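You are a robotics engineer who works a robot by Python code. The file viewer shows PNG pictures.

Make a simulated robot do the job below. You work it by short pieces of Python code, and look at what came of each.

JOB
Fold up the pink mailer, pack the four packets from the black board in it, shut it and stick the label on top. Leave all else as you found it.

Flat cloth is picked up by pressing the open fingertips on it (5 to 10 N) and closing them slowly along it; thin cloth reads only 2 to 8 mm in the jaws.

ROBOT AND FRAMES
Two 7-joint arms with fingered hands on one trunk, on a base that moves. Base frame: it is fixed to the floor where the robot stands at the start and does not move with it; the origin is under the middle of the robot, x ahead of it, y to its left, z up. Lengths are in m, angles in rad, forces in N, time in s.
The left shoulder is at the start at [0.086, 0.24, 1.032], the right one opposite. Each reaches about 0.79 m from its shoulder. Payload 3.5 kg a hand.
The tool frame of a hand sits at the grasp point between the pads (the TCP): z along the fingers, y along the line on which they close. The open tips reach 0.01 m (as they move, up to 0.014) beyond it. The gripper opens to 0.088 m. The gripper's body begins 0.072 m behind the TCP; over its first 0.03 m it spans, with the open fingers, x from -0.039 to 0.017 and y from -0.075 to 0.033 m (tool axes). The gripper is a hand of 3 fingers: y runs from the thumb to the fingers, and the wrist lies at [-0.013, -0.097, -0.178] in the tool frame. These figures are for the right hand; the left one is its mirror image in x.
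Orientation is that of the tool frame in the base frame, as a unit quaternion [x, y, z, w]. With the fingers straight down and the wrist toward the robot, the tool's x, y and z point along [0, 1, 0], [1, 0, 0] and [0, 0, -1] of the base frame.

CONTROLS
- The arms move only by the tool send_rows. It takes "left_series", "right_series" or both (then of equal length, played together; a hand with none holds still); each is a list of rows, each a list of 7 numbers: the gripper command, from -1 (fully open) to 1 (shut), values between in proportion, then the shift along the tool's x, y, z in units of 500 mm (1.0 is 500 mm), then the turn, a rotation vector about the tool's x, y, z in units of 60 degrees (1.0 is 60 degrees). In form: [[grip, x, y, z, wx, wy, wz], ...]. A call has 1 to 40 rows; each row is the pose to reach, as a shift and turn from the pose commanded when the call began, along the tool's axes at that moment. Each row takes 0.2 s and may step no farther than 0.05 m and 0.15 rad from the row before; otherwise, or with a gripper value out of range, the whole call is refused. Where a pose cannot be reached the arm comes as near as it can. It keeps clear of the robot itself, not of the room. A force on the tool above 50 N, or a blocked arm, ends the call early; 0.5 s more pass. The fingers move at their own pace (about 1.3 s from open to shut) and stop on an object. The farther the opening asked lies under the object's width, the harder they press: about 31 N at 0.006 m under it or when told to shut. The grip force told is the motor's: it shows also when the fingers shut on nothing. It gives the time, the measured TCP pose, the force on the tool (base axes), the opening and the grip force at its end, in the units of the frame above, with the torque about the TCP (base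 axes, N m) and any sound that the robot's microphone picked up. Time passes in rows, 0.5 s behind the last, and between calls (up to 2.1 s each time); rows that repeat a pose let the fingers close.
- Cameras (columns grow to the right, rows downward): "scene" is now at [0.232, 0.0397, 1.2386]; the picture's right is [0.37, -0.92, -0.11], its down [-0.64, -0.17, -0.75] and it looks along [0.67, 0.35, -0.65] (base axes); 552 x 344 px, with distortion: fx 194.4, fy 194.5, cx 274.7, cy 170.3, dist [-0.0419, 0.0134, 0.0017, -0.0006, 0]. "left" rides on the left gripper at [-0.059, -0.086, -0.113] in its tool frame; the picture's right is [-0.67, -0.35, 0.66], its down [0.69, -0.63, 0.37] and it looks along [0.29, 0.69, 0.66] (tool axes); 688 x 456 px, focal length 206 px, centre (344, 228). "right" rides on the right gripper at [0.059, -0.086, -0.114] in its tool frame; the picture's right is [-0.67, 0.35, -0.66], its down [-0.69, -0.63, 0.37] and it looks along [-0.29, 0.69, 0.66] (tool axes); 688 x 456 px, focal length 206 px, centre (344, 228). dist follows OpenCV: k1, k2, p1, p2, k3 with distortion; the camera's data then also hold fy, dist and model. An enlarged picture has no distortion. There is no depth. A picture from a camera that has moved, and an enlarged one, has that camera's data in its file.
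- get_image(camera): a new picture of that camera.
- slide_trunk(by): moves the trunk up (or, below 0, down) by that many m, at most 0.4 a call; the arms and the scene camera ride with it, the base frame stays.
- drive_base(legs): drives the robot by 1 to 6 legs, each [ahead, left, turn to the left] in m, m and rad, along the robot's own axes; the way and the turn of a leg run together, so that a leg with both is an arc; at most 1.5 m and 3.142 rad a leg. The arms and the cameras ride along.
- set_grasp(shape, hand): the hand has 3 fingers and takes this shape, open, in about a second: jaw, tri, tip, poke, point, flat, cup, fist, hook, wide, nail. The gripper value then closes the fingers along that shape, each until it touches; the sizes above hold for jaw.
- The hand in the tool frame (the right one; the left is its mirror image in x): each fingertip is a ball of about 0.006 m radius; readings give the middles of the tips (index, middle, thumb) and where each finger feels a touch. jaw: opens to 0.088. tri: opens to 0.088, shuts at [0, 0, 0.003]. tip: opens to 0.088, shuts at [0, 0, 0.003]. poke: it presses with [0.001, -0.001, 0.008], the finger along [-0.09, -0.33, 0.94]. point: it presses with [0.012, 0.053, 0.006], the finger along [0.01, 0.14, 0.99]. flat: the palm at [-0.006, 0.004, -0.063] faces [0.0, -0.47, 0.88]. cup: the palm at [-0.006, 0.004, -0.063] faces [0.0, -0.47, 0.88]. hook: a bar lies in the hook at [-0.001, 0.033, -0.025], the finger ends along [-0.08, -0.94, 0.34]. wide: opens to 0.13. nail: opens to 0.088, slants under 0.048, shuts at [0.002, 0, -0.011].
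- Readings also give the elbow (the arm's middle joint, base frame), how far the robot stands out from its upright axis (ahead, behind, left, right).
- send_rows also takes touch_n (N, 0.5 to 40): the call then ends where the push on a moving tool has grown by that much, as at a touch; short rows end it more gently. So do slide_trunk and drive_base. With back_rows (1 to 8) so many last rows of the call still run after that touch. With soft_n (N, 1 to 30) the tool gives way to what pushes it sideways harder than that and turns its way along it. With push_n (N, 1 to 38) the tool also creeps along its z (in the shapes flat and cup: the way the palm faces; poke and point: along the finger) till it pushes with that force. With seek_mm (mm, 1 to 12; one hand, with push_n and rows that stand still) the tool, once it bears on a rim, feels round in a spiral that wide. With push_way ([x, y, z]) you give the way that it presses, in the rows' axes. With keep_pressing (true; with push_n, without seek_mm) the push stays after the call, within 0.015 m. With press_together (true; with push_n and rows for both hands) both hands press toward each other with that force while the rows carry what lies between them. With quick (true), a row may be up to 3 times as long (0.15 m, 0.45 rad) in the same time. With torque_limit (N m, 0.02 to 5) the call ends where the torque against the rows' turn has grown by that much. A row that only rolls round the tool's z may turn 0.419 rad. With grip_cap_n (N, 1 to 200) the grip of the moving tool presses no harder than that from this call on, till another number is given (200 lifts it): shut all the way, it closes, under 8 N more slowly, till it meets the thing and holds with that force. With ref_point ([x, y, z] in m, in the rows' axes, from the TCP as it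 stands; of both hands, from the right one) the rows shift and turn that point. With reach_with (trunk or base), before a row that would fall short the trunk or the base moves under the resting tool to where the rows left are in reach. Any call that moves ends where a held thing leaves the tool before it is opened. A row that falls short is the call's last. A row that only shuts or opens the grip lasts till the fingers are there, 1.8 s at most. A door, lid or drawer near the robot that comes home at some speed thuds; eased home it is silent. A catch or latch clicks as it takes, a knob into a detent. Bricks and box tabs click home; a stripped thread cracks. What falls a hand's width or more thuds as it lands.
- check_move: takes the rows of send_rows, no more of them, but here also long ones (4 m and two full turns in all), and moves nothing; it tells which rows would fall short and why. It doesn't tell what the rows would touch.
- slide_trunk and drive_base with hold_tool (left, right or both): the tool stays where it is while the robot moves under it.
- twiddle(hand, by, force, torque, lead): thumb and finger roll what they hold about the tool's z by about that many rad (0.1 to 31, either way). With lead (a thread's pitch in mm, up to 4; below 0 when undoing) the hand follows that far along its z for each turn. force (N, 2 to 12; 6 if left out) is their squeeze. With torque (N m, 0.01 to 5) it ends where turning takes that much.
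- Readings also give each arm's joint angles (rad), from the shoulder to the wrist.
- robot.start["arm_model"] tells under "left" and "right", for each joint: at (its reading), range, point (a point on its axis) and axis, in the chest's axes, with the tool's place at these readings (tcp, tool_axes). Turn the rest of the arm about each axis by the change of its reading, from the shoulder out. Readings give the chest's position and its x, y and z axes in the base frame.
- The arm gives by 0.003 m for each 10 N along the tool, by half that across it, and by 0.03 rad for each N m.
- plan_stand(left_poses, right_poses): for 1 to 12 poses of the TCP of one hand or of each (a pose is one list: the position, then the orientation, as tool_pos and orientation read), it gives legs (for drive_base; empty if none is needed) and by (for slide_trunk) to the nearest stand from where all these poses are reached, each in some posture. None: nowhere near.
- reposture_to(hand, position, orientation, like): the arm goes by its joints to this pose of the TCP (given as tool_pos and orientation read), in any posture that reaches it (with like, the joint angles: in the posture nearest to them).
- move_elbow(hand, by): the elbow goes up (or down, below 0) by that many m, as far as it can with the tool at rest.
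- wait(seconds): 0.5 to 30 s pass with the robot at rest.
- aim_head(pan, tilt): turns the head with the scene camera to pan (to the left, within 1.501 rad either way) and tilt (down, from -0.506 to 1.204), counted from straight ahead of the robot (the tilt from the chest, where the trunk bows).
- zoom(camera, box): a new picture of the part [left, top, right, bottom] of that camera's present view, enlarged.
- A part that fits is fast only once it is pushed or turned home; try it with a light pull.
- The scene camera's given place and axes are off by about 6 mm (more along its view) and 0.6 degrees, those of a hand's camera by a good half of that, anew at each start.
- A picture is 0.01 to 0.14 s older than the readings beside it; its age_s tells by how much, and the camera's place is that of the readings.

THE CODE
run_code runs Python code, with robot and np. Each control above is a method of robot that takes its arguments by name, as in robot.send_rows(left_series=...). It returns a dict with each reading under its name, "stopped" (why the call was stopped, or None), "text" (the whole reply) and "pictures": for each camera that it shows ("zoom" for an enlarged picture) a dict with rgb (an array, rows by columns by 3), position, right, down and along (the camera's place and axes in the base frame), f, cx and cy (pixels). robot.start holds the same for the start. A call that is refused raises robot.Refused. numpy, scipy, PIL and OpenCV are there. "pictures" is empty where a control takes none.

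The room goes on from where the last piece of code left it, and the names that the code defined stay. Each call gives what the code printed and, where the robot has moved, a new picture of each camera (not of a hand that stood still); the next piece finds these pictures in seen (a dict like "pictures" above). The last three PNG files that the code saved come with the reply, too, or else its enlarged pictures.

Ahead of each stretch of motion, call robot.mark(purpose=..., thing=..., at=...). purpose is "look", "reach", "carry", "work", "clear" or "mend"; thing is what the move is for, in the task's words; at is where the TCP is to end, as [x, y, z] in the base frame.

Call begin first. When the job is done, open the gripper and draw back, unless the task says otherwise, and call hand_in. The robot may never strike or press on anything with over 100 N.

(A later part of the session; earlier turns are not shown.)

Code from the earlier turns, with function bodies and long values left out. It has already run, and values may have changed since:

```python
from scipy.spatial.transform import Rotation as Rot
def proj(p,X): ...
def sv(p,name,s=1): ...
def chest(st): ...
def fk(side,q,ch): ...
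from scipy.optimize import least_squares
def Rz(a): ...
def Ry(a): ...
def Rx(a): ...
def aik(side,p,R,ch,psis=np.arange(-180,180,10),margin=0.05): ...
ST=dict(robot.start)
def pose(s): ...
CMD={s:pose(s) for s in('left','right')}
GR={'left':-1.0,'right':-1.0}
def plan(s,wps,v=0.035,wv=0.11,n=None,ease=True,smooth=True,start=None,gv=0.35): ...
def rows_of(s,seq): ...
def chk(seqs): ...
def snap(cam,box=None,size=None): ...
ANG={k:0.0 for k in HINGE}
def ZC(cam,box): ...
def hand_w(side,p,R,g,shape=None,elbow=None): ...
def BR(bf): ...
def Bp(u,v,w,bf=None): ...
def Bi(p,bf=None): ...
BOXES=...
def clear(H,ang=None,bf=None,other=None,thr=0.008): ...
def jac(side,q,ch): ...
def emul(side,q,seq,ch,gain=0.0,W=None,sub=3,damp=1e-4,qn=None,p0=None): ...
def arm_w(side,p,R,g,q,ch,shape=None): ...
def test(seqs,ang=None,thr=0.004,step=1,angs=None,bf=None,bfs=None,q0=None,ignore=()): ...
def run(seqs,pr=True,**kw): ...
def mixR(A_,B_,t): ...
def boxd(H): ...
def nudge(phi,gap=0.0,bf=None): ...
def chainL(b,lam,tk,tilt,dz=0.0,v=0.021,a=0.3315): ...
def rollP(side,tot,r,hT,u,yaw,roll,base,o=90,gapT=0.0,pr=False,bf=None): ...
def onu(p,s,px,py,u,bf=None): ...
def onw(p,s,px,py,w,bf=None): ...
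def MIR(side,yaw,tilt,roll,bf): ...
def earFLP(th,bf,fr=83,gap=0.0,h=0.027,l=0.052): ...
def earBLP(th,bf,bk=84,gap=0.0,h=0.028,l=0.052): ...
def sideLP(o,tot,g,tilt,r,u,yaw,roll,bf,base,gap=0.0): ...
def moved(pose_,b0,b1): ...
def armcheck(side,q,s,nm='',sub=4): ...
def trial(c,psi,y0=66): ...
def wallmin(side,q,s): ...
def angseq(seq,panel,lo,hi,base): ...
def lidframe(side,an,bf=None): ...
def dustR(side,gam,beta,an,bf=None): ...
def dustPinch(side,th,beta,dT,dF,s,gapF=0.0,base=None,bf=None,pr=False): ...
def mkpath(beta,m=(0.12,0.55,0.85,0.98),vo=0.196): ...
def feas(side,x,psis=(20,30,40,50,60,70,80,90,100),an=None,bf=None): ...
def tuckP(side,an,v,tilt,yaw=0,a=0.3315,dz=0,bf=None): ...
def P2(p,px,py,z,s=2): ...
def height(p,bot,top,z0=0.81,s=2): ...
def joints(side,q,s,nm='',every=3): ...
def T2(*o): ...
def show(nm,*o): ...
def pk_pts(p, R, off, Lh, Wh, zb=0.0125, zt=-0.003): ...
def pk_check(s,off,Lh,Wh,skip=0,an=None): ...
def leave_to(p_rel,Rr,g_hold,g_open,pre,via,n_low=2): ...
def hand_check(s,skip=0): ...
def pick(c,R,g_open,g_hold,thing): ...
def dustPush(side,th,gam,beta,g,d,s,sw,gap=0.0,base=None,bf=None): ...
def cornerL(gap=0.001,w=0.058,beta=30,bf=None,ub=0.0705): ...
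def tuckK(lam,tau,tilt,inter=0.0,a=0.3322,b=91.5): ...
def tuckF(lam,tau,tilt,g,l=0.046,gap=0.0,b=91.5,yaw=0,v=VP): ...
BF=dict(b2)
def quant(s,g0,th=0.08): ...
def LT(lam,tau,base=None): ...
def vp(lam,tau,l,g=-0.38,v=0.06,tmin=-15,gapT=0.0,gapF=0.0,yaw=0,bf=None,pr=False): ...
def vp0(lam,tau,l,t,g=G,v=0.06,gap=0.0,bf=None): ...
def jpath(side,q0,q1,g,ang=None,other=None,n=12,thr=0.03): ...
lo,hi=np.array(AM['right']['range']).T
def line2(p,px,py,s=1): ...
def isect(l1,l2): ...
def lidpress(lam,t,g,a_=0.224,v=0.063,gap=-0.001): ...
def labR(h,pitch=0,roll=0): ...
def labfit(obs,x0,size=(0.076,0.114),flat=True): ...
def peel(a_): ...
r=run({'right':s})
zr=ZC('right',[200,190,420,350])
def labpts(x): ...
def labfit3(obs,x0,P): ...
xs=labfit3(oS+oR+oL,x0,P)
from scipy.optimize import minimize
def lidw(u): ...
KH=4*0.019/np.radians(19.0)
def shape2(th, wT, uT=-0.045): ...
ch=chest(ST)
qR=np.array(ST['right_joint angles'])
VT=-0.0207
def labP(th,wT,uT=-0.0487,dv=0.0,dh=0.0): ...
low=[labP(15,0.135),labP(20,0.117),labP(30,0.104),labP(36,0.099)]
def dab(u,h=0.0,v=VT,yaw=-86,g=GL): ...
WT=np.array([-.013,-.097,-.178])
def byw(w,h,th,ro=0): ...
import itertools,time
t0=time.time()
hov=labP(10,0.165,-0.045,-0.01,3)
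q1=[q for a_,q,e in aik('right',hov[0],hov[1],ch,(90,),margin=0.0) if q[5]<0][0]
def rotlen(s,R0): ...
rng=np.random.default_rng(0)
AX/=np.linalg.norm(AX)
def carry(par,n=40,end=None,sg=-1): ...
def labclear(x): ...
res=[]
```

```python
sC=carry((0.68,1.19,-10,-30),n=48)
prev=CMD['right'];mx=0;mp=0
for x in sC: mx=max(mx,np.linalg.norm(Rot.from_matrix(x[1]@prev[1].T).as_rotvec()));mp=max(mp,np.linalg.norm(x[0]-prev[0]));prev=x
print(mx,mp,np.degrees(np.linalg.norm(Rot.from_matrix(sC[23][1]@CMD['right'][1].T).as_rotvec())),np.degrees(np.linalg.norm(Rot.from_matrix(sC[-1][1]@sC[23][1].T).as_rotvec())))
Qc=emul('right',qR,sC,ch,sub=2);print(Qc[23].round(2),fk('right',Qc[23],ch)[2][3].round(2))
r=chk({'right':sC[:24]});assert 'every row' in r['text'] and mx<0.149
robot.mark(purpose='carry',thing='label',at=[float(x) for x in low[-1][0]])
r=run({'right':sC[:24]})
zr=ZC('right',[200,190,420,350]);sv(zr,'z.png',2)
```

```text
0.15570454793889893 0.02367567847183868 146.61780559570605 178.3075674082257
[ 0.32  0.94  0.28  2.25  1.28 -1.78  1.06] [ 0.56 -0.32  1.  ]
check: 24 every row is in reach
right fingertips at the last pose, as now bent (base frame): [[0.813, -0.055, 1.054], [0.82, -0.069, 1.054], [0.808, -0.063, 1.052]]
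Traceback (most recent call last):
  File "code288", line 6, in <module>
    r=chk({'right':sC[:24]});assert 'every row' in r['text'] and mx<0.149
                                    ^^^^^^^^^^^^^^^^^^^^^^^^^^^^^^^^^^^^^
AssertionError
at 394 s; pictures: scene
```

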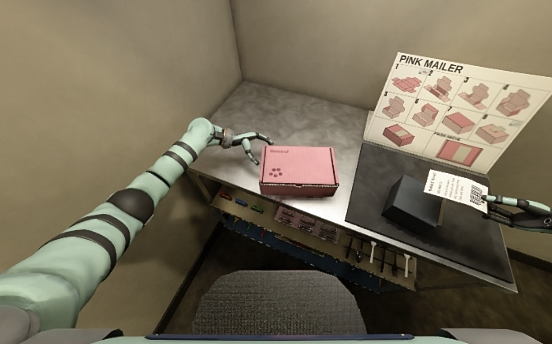

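```python
sC=carry((0.68,1.19,-10,-30),n=54);NS=30
prev=CMD['right'];mx=0
for x in sC: mx=max(mx,np.linalg.norm(Rot.from_matrix(x[1]@prev[1].T).as_rotvec()));prev=x
print(mx,np.degrees(np.linalg.norm(Rot.from_matrix(sC[NS-1][1]@CMD['right'][1].T).as_rotvec())),np.degrees(np.linalg.norm(Rot.from_matrix(sC[-1][1]@sC[NS-1][1].T).as_rotvec())))
Qc=emul('right',qR,sC,ch,sub=2);print(Qc[NS-1].round(2),fk('right',Qc[NS-1],ch)[2][3].round(2))
r=chk({'right':sC+low});assert 'every row' in r['text'] and mx<0.149
robot.mark(purpose='carry',thing='label',at=[float(x) for x in low[-1][0]])
r=run({'right':sC[:NS]})
zr=ZC('right',[200,190,420,350]);sv(zr,'z.png',2)
```

```text
0.1378131902394186 164.21990903329907 162.40557685212457
[ 0.37  1.01  0.14  2.29  1.23 -1.82  0.88] [ 0.58 -0.32  1.02]
check: 58 right hand would fall short: row 17, 18, 19, 20, 21, 22, 23, 24, 25, 26, 27, 28, 29 (row 17: joint 5, 7 at its end (1 is at the shoulder); short by 0.002 m and 1.274 rad; another posture of the arm reaches the last pose; with reach_with the robot looks for a place from which the rows are in reach)
right fingertips at the last pose, as now bent (base frame): [[0.639, 0.167, 0.894], [0.633, 0.181, 0.893], [0.641, 0.173, 0.901]]
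Traceback (most recent call last):
  File "code289", line 6, in <module>
    r=chk({'right':sC+low});assert 'every row' in r['text'] and mx<0.149
                                   ^^^^^^^^^^^^^^^^^^^^^^^^^^^^^^^^^^^^^
AssertionError
at 394 s; pictures: scene
```

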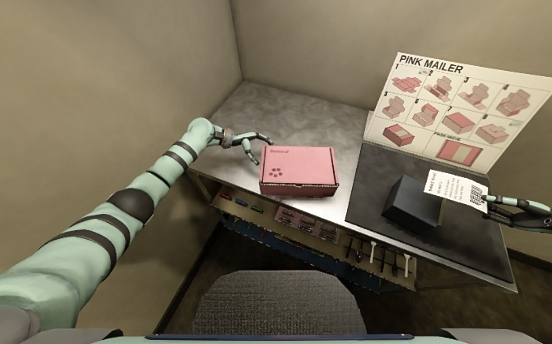

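```python
def unwrap_rows(rows):
    rows=np.array(rows,float);prev=np.zeros(3)
    for r_ in rows:
        v=r_[4:]*np.pi/3;n=np.linalg.norm(v);alt=v*(n-2*np.pi)/max(n,1e-9)
        if np.linalg.norm(alt-prev)<np.linalg.norm(v-prev): v=alt
        r_[4:]=v/(np.pi/3);prev=v
    return rows.tolist()
full=(sC+low)[1::2]
r=robot.check_move(right_series=unwrap_rows(rows_of('right',full)));print(r['text'])
```

```text
every row is in reach
right fingertips at the last pose, as now bent (base frame): [[0.639, 0.167, 0.894], [0.633, 0.181, 0.893], [0.641, 0.173, 0.901]]
at 394 s; pictures: scene
```

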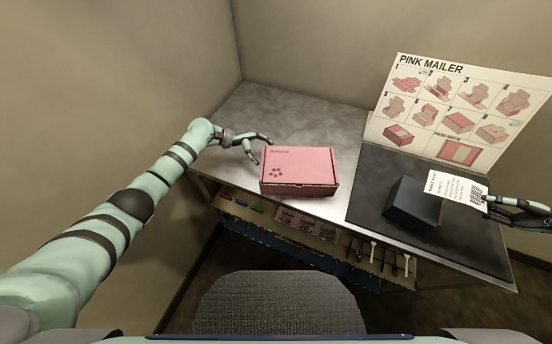

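```python
robot.mark(purpose='carry',thing='label',at=[float(x) for x in low[-1][0]])
r=run({'right':sC[:NS]})
zr=ZC('right',[200,190,420,350]);sv(zr,'z.png',2)
```

```text
t 400.6 stopped: None
  left [0.6656, 0.3281, 0.8593] F [0.4, -0.2, 0.1] M [0.01, -0.03, 0.02] w 0.0655 0.1 elb [0.3184, 0.4559, 0.979] q [0.86, 0.44, -0.55, 1.0, 2.26, -1.35, 0.16]
  right [0.8057, -0.0517, 1.0489] F [-0.1, -0.5, -0.1] M [0.01, 0.02, 0.0] w 0.0034 11.7 elb [0.5699, -0.318, 1.0177] q [0.35, 1.0, 0.17, 2.31, 1.24, -1.83, 0.87]
  | right_touch: [[0.004, 0.0005, 0.0002], [-0.0088, 0.0014, 0.0015], [-0.0001, -0.0002, 0.0019]]
  | right joints allow a turn about the tool's z of: [2.967, -5.061]
  | stops so far: 1
at 401 s; pictures: scene, right, z.png
```

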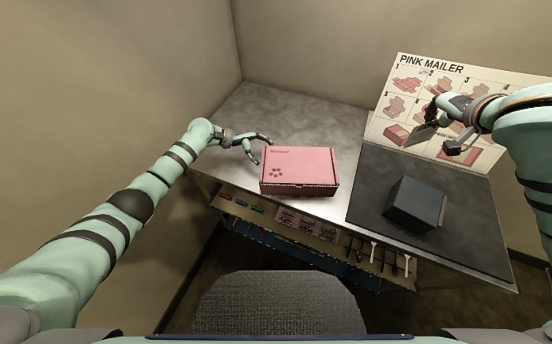

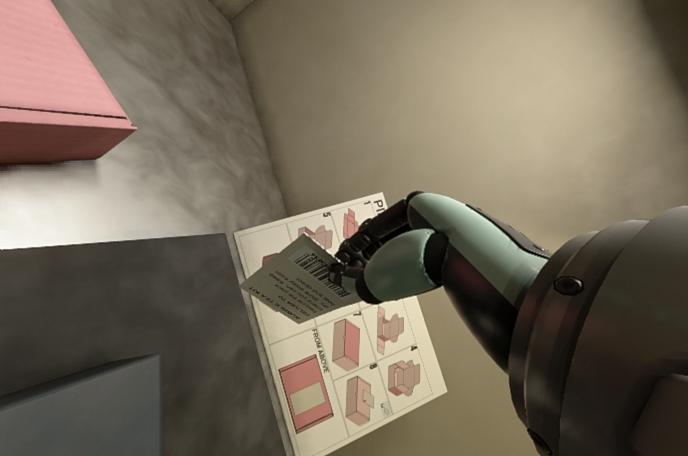

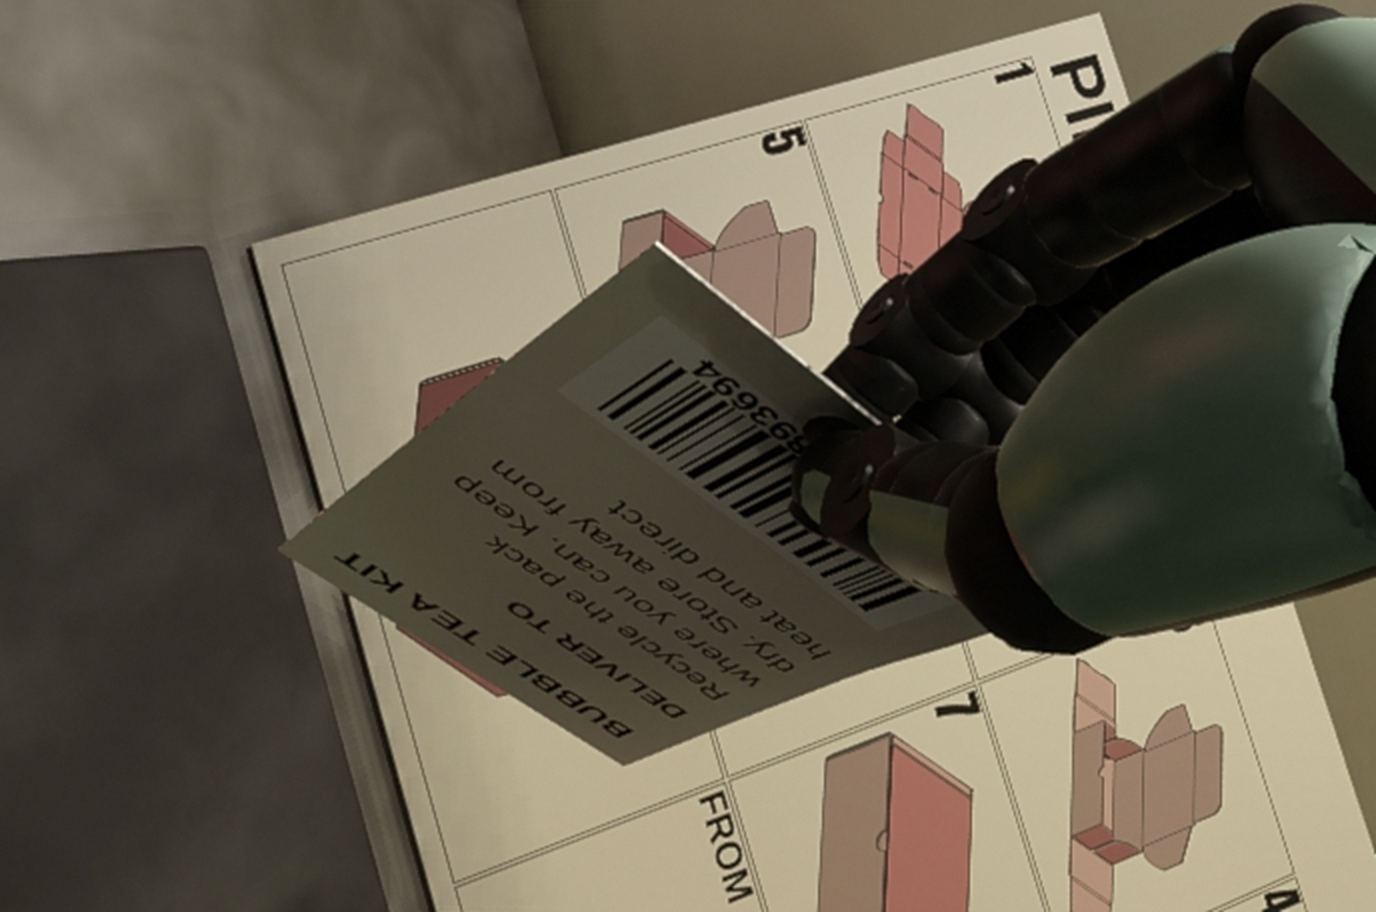

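```python
ch=chest(ST);s2=sC[NS:]
pL,RL=CMD['left']
wl=[(pL+Bp(0.008,0.008,0.025)-Bp(0,0,0),RL,GR['left']),(pL+Bp(0.008,0.005,0.07)-Bp(0,0,0),mixR(RL,dab(0)[1],0.25),GR['left']),dab(0.04,0.05,v=0.075)]
sl_=quant(plan('left',wl,n=len(s2)),GR['left'])
Q=test({'right':s2,'left':sl_},ang=ANG,thr=0.02)
joints('right',ST['right_joint angles'],s2);armcheck('left',np.array(ST['left_joint angles']),sl_)
dm=9
for xr_,xl_ in zip(s2,sl_):
    n,Pl,rl=hand_w('left',*xl_);L=labpts(xs).reshape(-1,3)@xr_[1].T+xr_[0];dm=min(dm,(np.linalg.norm(Pl[:,None]-L[None],axis=2)-rl[:,None]).min())
print('label-left',dm)
r=chk({'right':s2,'left':sl_});assert 'every row' in r['text'] and dm>0.02
robot.mark(purpose='carry',thing='label',at=[float(x) for x in low[-1][0]])
r=run({'right':s2,'left':sl_})
pa=ZC('scene',[225,115,375,215]);pb=snap('left')[0];zr=ZC('right',[150,130,430,370])
sv(pa,'a.png',2);sv(pb,'b.png',2);sv(zr,'z.png',2)
```

```text
near: {'l:index1-back': (18, 0), 'l:index2-back': (-1, 0), 'l:middle2-back': (3, 0), 'l:index1-lid': (18, 0), 'l:index2-lid': (4, 0), 'l:middle2-lid': (10, 1), 'l:index1-outL': (16, 0), 'l:index2-outL': (15, 0), 'l:middle2-outL': (16, 0), 'l:thumb2-outL': (12, 0), 'l:index1-stripL': (19, 0), 'l:index2-stripL': (14, 0), 'l:thumb2-stripL': (17, 0), 'l:index1-inL': (19, 0), 'l:index2-inL': (14, 0), 'l:middle2-inL': (15, 0), 'l:thumb2-inL': (18, 0), 'l:index2-earBL': (16, 0), 'l:middle2-earBL': (16, 0), 'l:thumb2-earBL': (15, 0), 'l:index2-dustL': (13, 0), 'l:middle2-dustL': (15, 1), 'l:middle2-stripL': (16, 1)}
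  right n 24 end q [ 1.05  0.68 -1.14  2.37  1.33 -2.44 -0.62] elbow [ 0.66 -0.13  1.04] limit margin 0.06 j 4 max dq 0.09 elb zmin 1.02
  left n 24 end q [ 1.14  0.48 -0.7   1.39  1.89 -1.61 -0.18] elbow [0.37 0.47 1.05] limit margin 0.58 j 5 max dq 0.04 elb zmin 0.98
 n 24 end [ 1.05  0.68 -1.14  2.36  1.31 -2.41 -0.65] elb [ 0.66 -0.13  1.04] margin 0.07 j 4 dq 0.09 {'dispenser': 89, 'board': 142, 'card': 123}
    [ 1.14  0.47 -0.7   1.37  1.89 -1.61 -0.19] elb [0.37 0.47 1.05] margin 0.58 5 wall (np.float64(0.081), 'forearm', 6) table 0.088 dq 0.04
label-left 0.02921199488540855
check: 24 every row is in reach
left fingertips at the last pose, as now bent (base frame): [[0.692, 0.263, 0.936], [0.704, 0.271, 0.936], [0.657, 0.335, 0.937]]
right fingertips at the last pose, as now bent (base frame): [[0.648, 0.162, 0.96], [0.643, 0.174, 0.958], [0.647, 0.166, 0.968]]
t 406.6 stopped: None
  left [0.6765, 0.2992, 0.94] F [0.9, -0.3, 0.2] M [-0.02, 0.02, 0.01] w 0.0374 0.0 elb [0.3725, 0.4697, 1.0502] q [1.14, 0.48, -0.7, 1.38, 1.89, -1.61, -0.18]
  right [0.6456, 0.1662, 0.9643] F [-0.4, -0.3, -0.2] M [0.0, -0.03, -0.02] w 0.0022 12.0 elb [0.6576, -0.1293, 1.0413] q [1.05, 0.69, -1.15, 2.38, 1.31, -2.42, -0.63]
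  | right_touch: [[0.0055, 0.0008, 0.0018], [-0.0087, 0.0013, 0.0023], [0.0004, -0.0001, 0.002]]
  | left joints allow a turn about the tool's z of: [1.222, -2.269]
  | right joints allow a turn about the tool's z of: [2.793, -1.745]
  | stops so far: 1
at 407 s; pictures: scene, right, left, a.png, b.png, z.png
```

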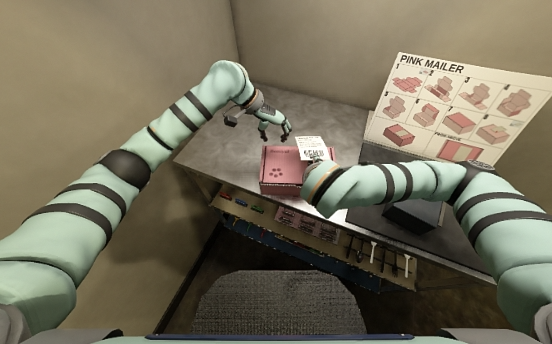

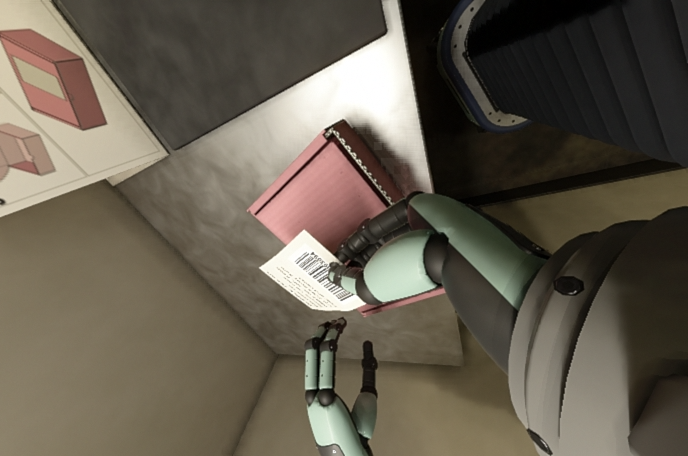

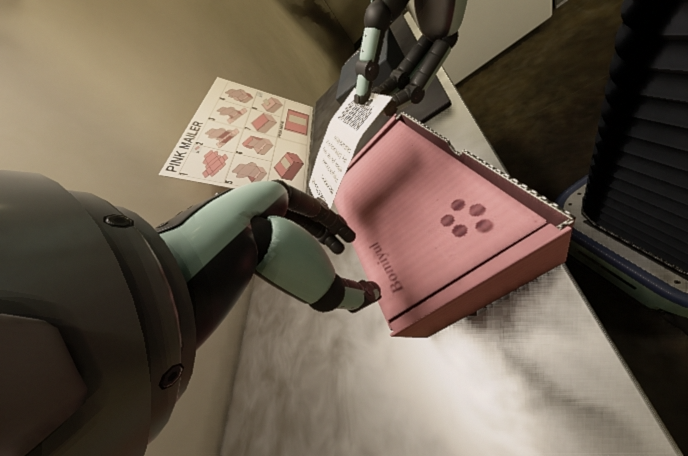

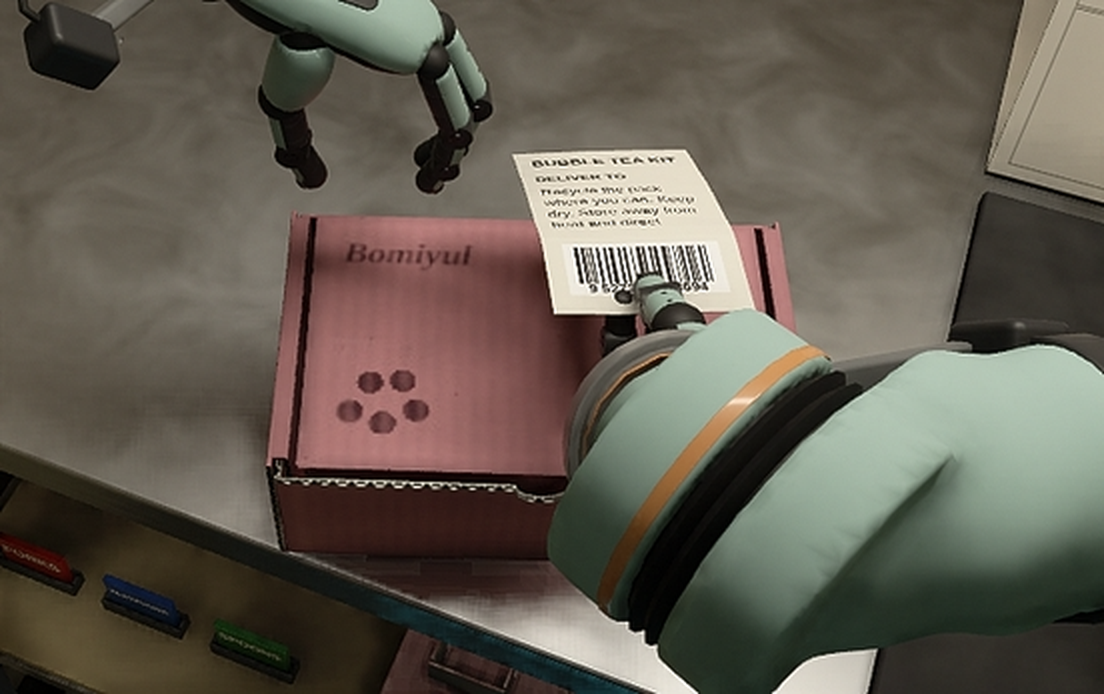

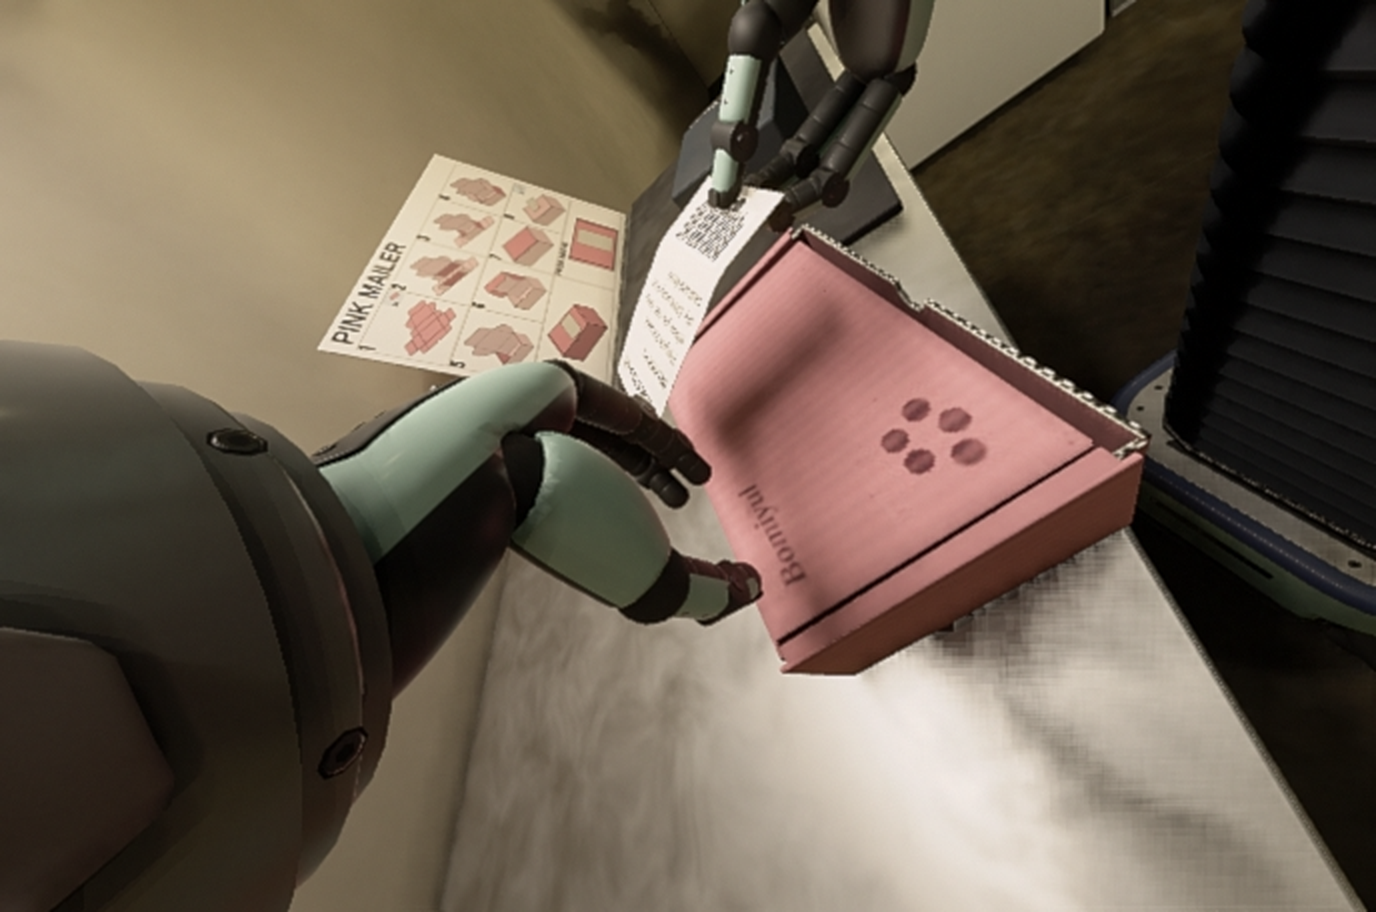

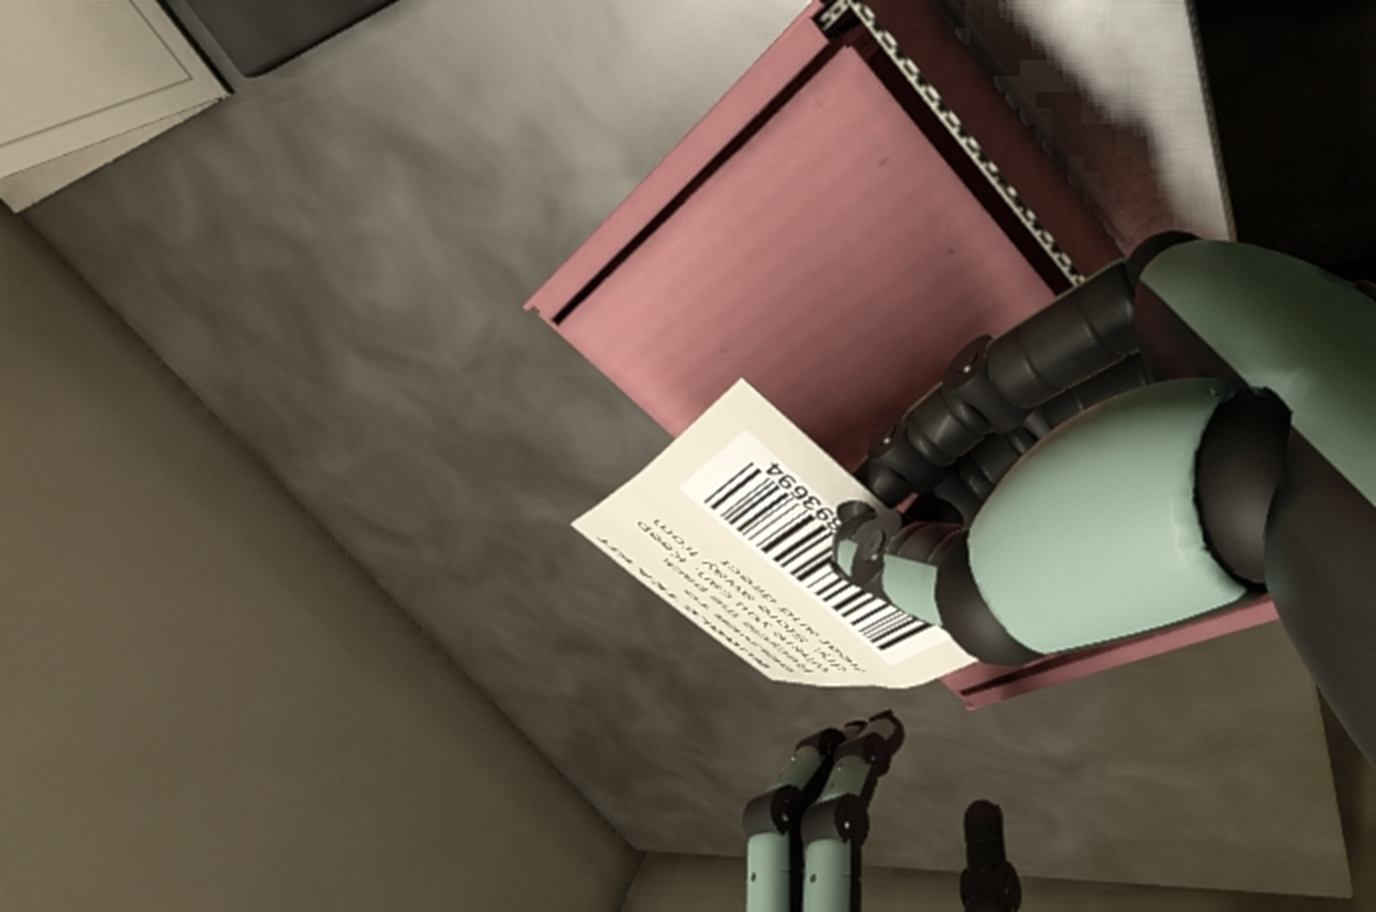

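```python
P=pose('right')
oS=[(pa,1,0,0,555,314),(pa,1,3,0,512,153),(pa,1,3,1,685,149),(pa,.7,1,0,539,234),(pa,.7,1,1,729,228)]
oR=[(zr,1,0,1,741,378),(zr,1,3,1,571,524),(zr,1,3,0,773,680),(zr,.7,1,0,900,688)]
oL=[(pb,.6,0,0,784,192),(pb,.6,3,0,661,414),(pb,.6,3,1,617,372)]
xs2=labfit3(oS+oR+oL,xs,P);L=Bi(labpts(xs2)@P[1].T+P[0]);print(L.round(4).tolist())
print('label heading rel box',np.degrees(np.arctan2(*(L[3].mean(0)-L[0].mean(0))[[1,0]])).round(2), 'edge',np.degrees(np.arctan2((L[3,1]-L[3,0])[0],-(L[3,1]-L[3,0])[1])).round(2))
for nm,p_,pts in[('scene',pa,[((316,216),.8805),((757,226),.8805),((296,466),.8765)]),('right',zr,[((557,325),.8805),((851,46),.8765),((965,696),.8805)]),('left',pb,[((779,646),.8805),((1091,443),.8765),((803,241),.8765)])]:
    print(nm,Bi(np.array([P2(p_,*q,z_) for q,z_ in pts])).round(4).tolist())
for nm,o in[('BL',[(pa,316,216),(zr,965,696),(pb,779,646)]),('BR',[(pa,757,226),(zr,557,325)]),('FL',[(pa,296,466),(pb,1091,443)]),('FR',[(zr,851,46),(pb,803,241)])]: print(Bi(show(nm,*o)).round(4))
print(Bi(P[0]).round(4),Bi(CMD['right'][0]).round(4))
```

```text
[ 0.0027  0.0002 -0.0056 -4.8792 -9.352   1.7176  0.7036 39.6298] [0.7 2.  2.2 1.  1.9 2.3 1.1 2.3 1.2 1.  5.9 2.9]
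[[[-0.0541, 0.0034, 0.1668], [-0.0462, -0.0721, 0.1634]], [[-0.0164, 0.0074, 0.1665], [-0.0084, -0.0681, 0.1631]], [[0.0214, 0.0114, 0.1657], [0.0294, -0.0641, 0.1623]], [[0.0499, 0.0155, 0.1408], [0.0578, -0.06, 0.1374]]]
label heading rel box 6.63 edge 5.99
scene [[0.0666, 0.1034, 0.0805], [0.0675, -0.1048, 0.0805], [-0.0688, 0.103, 0.0765]]
right [[0.0639, -0.1017, 0.0805], [-0.0705, -0.1002, 0.0765], [0.0633, 0.1077, 0.0805]]
left [[0.0651, 0.1043, 0.0805], [-0.0691, 0.1012, 0.0765], [-0.0714, -0.1018, 0.0765]]
BL [0.683  0.3356 0.8832] [0.0019, 0.0021, 0.001]
[0.0629 0.1046 0.0832]
BR [0.7729 0.1491 0.884 ] [0.0018, 0.0018]
[ 0.0624 -0.1024  0.084 ]
FL [0.5653 0.276  0.8775] [0.0008, 0.0008]
[-0.0691  0.1023  0.0775]
FR [0.6518 0.0929 0.8776] [0.0001, 0.0001]
[-0.071  -0.1002  0.0776]
[-0.0447 -0.0315  0.1643] [-0.045  -0.0324  0.165 ]
at 407 s; pictures: none, as the robot has not moved
```

```python
zl=ZC('left',[260,82,440,212]);zr=ZC('right',[245,220,385,320]);zs2=ZC('scene',[282,128,342,168])
sv(zs2,'a.png',2);sv(zl,'b.png',2);sv(zr,'z.png',2)
```

```text
at 407 s; pictures: a.png, b.png, z.png
```

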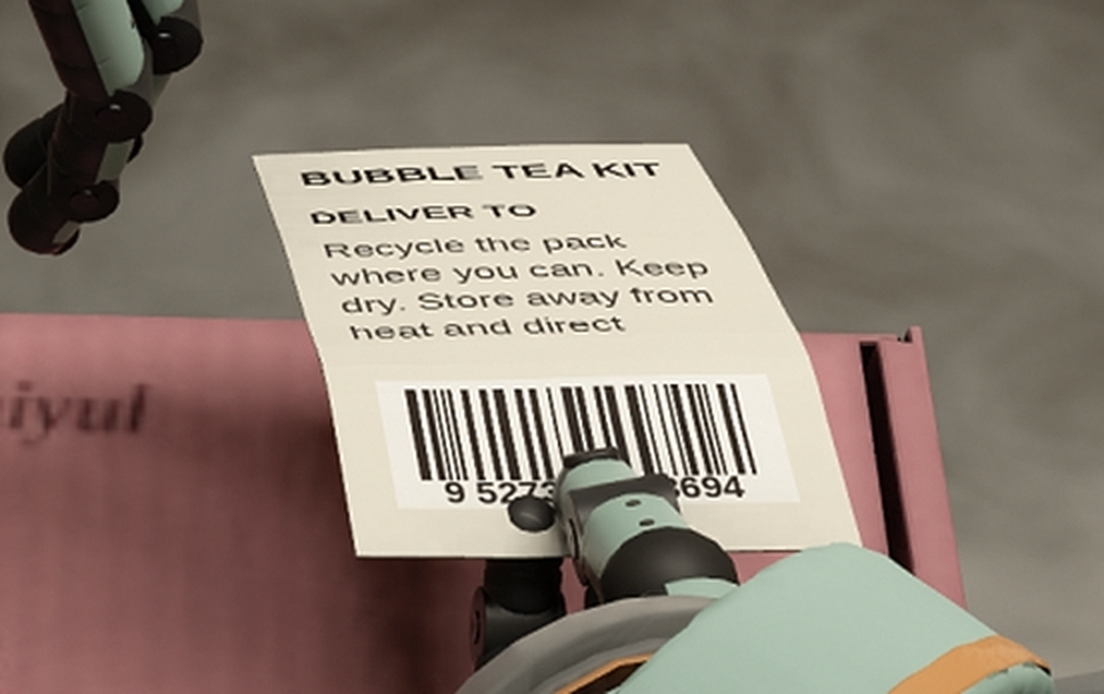

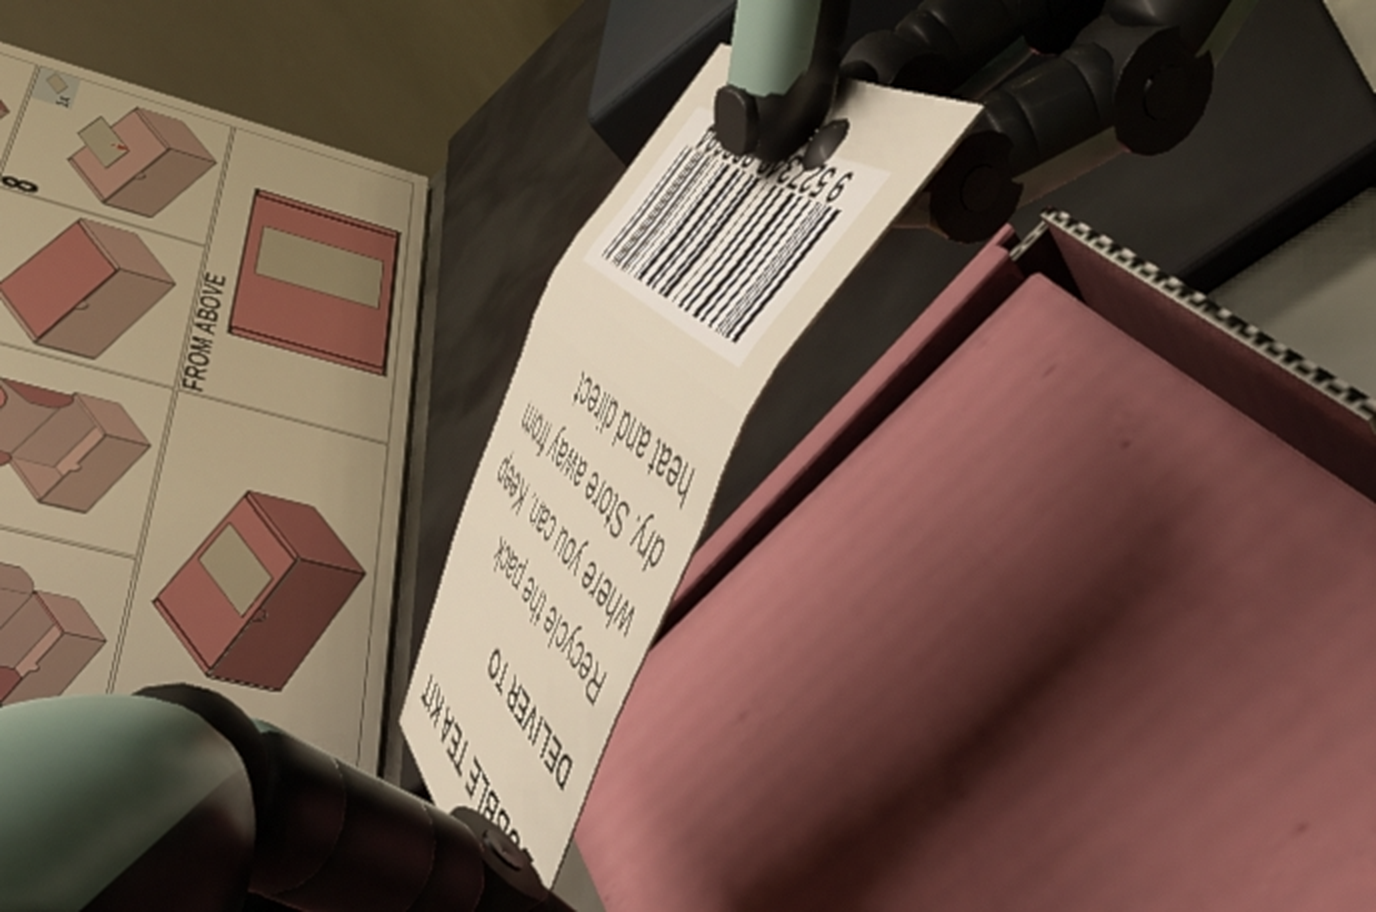

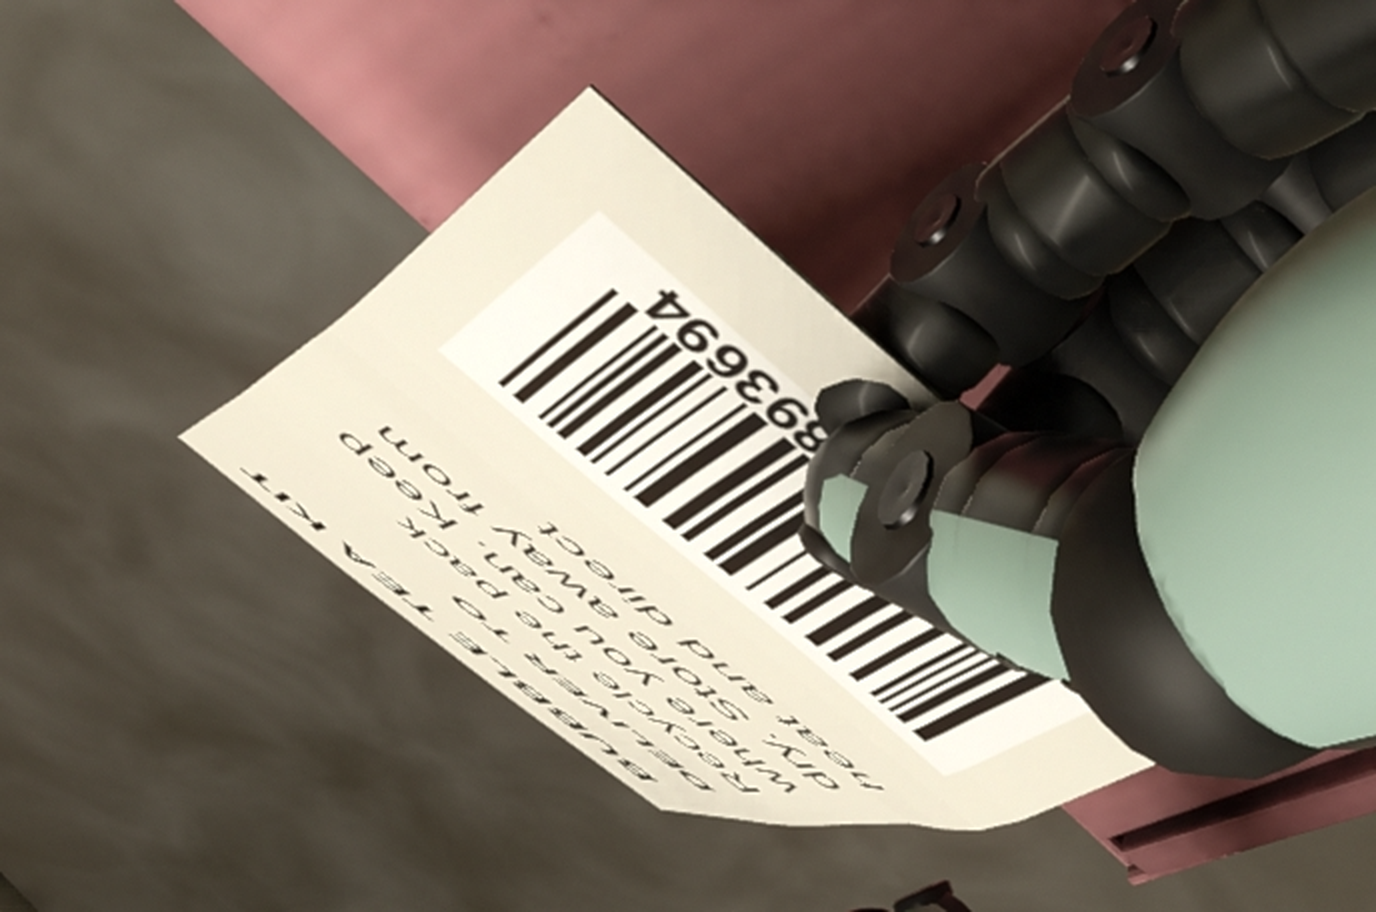

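```python
C={'near L':show('nl',(zs2,357,556),(zl,982,103)),'near R':show('nr',(zl,721,45),(zr,590,86)),'far L':show('fl',(zs2,252,156),(zr,662,810),(zl,551,890)),'far R':show('fr',(zs2,688,144),(zr,178,437),(zl,399,721)),
'h1 L':show('h1l',(zs2,325,372),(zl,762,385),(zr,960,830)),'h1 R':show('h1r',(zs2,811,357),(zl,556,266),(zr,352,308))}
for k,v in C.items(): print(k,Bi(v).round(4),(P[1].T@(v-P[0])).round(4))
def labfit3(obs,x0,P,prior=0.3):
    def f(x):
        X=labpts(x)@P[1].T+P[0]
        return np.r_[np.concatenate([w*(proj(p,X[k,j])[0]-[(px+.5)/2-.5,(py+.5)/2-.5])/p['f']*np.linalg.norm(X[k,j]-p['position'])*1000 for p,w,k,j,px,py in obs]),prior*(x[7]-3),0]
    s=least_squares(f,x0,x_scale=[.001]*3+[1]*5);print(s.x.round(4),np.linalg.norm(s.fun.reshape(-1,2),axis=1).round(1));return s.x
oS=[(zs2,1,0,0,357,556),(zs2,1,3,0,252,156),(zs2,1,3,1,688,144),(zs2,.7,1,0,325,372),(zs2,.7,1,1,811,357)]
oR=[(zr,1,0,1,590,86),(zr,1,3,1,178,437),(zr,1,3,0,662,810),(zr,.7,1,0,960,830),(zr,.7,1,1,352,308)]
oL=[(zl,1,0,0,982,103),(zl,1,0,1,721,45),(zl,1,3,0,551,890),(zl,1,3,1,399,721),(zl,.7,1,0,762,385),(zl,.7,1,1,556,266)]
for o in(oS,oR,oL,oS+oR+oL):
    xs2=labfit3(o,xs,P);L=Bi(labpts(xs2)@P[1].T+P[0]);print('    ',L[0].mean(0).round(4),L[3].mean(0).round(4),'heading',np.degrees(np.arctan2(*(L[3].mean(0)-L[0].mean(0))[[1,0]])).round(2), 'edge',np.degrees(np.arctan2((L[3,1]-L[3,0])[0],-(L[3,1]-L[3,0])[1])).round(2),'dz R-L',(L[3,1]-L[3,0])[2].round(4))
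```

```text
nl [0.6223 0.1936 0.9676] [0.0003, 0.0003]
nr [0.6607 0.13   0.9627] [0.001, 0.001]
fl [0.7065 0.2456 0.9433] [0.0036, 0.002, 0.0027]
fr [0.753  0.1866 0.9357] [0.0009, 0.0012, 0.0004]
h1l [0.6526 0.2118 0.9665] [0.0007, 0.0009, 0.0009]
h1r [0.6927 0.1488 0.9624] [0.001, 0.0004, 0.0013]
near L [-0.0537  0.0033  0.1676] [-0.035  -0.0018 -0.0088]
near R [-0.0468 -0.0707  0.1627] [ 0.0391  0.0021 -0.0026]
far L [0.0448 0.0134 0.1433] [-0.043   0.0051  0.0926]
far R [ 0.0608 -0.06    0.1357] [0.0307 0.0101 0.1082]
h1 L [-0.0185  0.0064  0.1665] [-0.0374 -0.0068  0.0262]
h1 R [-0.0099 -0.0677  0.1624] [ 0.0369 -0.004   0.0339]
[ 0.0029 -0.0011 -0.0059 -4.507  -5.2057  0.815  14.443   2.9974] [0.1 0.  0.  0.2 0.  0. ]
     [-0.0502 -0.0346  0.1664] [ 0.0581 -0.0231  0.1366] heading 6.01 edge 5.57 dz R-L -0.0021
[  0.0006   0.0037  -0.004   -4.3796 -10.3536   1.4058  20.0757   3.0281] [0.2 0.5 0.6 0.8 0.5 0. ]
     [-0.0492 -0.0323  0.1614] [ 0.059  -0.0208  0.1343] heading 6.07 edge 5.53 dz R-L -0.0029
[ 0.0207  0.0087 -0.0069 -8.0248 -9.2986  0.1181 16.9359  2.9069] [1.3 2.5 3.3 3.6 1.3 0.3 0. ]
     [-0.0525 -0.0524  0.1569] [ 0.0559 -0.0343  0.132 ] heading 9.45 edge 9.11 dz R-L -0.002
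[  0.0036   0.0009  -0.0072  -4.9425 -10.8787   1.9346  19.8871   5.8872] [ 2.3  1.   1.7  0.5  0.6  2.6  1.   1.3  0.8  2.1  2.9  2.1 10.   1.4  1.2  1.3  0.9]
     [-0.0518 -0.0353  0.1647] [ 0.0559 -0.0224  0.1372] heading 6.81 edge 6.1 dz R-L -0.0037
at 407 s; pictures: none, as the robot has not moved
```

```python
xs2=labfit3(oS+oR,xs,P)
RLt=Ry(xs2[3])@Rx(-xs2[4])@Rz(xs2[5]);pLt=xs2[:3].copy()
LC=np.array([-0.002,0.0005])
now=Bi(P[0]+P[1]@pLt);print('end now',now.round(4))
pLt+=P[1].T@(BR(BF)@np.r_[LC+[-0.048,-0.0342]-now[:2],0]);print(pLt.round(4))
def shape3(a1,wE,uE=-0.051):
    a1=np.radians(a1);p0=np.array([0,wE]);p1=p0+0.038*np.array([np.cos(a1),-np.sin(a1)])
    def pts(h):
        a2=a1+h[0];a3=a2+h[1];p2=p1+0.038*np.array([np.cos(a2),-np.sin(a2)]);return p2,p2+0.038*np.array([np.cos(a3),-np.sin(a3)])
    En=lambda h:100*(0.5*KH*(h@h)+(p1[1]+pts(h)[0][1])/2+(pts(h)[0][1]+pts(h)[1][1])/2)
    cons=[{'type':'ineq','fun':lambda h,i=i:100*(pts(h)[i][1]-lidw(uE+pts(h)[i][0])-0.0005)} for i in(0,1)]
    h=minimize(En,[0,0],constraints=cons,method='SLSQP').x;return np.degrees([a1,a1+h[0],a1+h[0]+h[1]]),p1,*pts(h)
def lay(a1,wE,du=0.0,dv=0.0,dh=0.0,pr=True):
    an_,p1,p2,p3=shape3(a1,wE);uE=LC[0]+0.057-p3[0]+du
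    R=labR(BF['yaw']+dh,a1)@RLt.T;Pz=(Bp(uE,LC[1]+VT+dv,wE)-R@pLt,R,1.0)
    if pr: print(a1,wE,an_.round(1),'h',[round(q[1]-lidw(uE+q[0]),4) for q in(p1,p2,p3)],'uE',round(uE,4),'tcp',Bi(Pz[0]).round(4),clear(hand_w('right',*Pz),ANG,thr=0.01))
    return Pz
LY=[lay(8,0.131),lay(10,0.126),lay(16,0.116),lay(24,0.107),lay(30,0.102)]
s=plan('right',[LY[0]],v=0.008,wv=0.05)
q=joints('right',ST['right_joint angles'],s);joints('right',q,LY)
r=run({'right':s})
pa=ZC('scene',[250,130,350,200]);zl=ZC('left',[270,90,510,260]);zr=ZC('right',[170,150,430,370])
sv(pa,'a.png',2);sv(zl,'b.png',2);sv(zr,'z.png',2)
```

```text
[ 0.0021 -0.0004 -0.0072 -4.2956 -7.1316  1.5746 16.815   3.0138] [1.2 0.8 1.6 0.6 0.7 1.4 1.1 1.5 0.9 1.  0. ]
end now [-0.0516 -0.0338  0.1659]
[ 0.0021 -0.0006 -0.0056]
8 0.131 [ 8.  25.1 29.2] h [np.float64(0.0476), np.float64(0.0304), np.float64(0.0109)] uE -0.0502 tcp [-0.0449 -0.0186  0.1289] {}
10 0.126 [10.  26.8 30.9] h [np.float64(0.0412), np.float64(0.0231), np.float64(0.0026)] uE -0.049 tcp [-0.0437 -0.0186  0.1237] {}
16 0.116 [16.  20.2 17.9] h [np.float64(0.0275), np.float64(0.0133), np.float64(0.0006)] uE -0.0534 tcp [-0.0484 -0.0186  0.1131] {}
24 0.107 [24.  13.3  3.1] h [np.float64(0.0136), np.float64(0.0038), np.float64(0.0006)] uE -0.0546 tcp [-0.0501 -0.0186  0.1035] {'index1-front': 8, 'index2-front': 8, 'middle1-front': 7, 'middle2-front': 6}
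30 0.102 [30.   5.1 -1.7] h [np.float64(0.0051), np.float64(0.0006), np.float64(0.0006)] uE -0.0537 tcp [-0.0496 -0.0186  0.098 ] {'index1-front': 7, 'index2-front': 5, 'middle1-front': 6, 'middle2-front': 4}
 n 7 end [ 1.06  0.57 -1.2   2.21  1.41 -2.49 -0.52] elb [ 0.65 -0.1   1.03] margin 0.16 j 4 dq 0.03 {'dispenser': 76, 'board': 138, 'card': 226}
 n 5 end [ 1.07  0.57 -1.07  2.05  1.73 -2.35 -0.71] elb [ 0.65 -0.1   1.03] margin 0.3 j 4 dq 0.12 {'dispenser': 76, 'board': 138, 'card': 225}
t 408.3 stopped: None
  left [0.6765, 0.2993, 0.9399] F [0.3, 0.5, -0.2] M [-0.02, 0.01, 0.0] w 0.0374 0.1 elb [0.3688, 0.465, 1.0495] q [1.14, 0.48, -0.7, 1.38, 1.89, -1.61, -0.18]
  right [0.6412, 0.1775, 0.9272] F [0.1, -0.4, 0.3] M [0.02, 0.02, 0.0] w 0.0022 12.1 elb [0.648, -0.0996, 1.0254] q [1.05, 0.57, -1.2, 2.22, 1.41, -2.5, -0.51]
  | right_touch: [[0.0048, 0.0005, 0.0022], [-0.0089, 0.0004, 0.0022], [0.0, 0.0004, 0.0023]]
  | right joints allow a turn about the tool's z of: [2.443, -1.92]
  | stops so far: 1
at 408 s; pictures: scene, right, a.png, b.png, z.png
```

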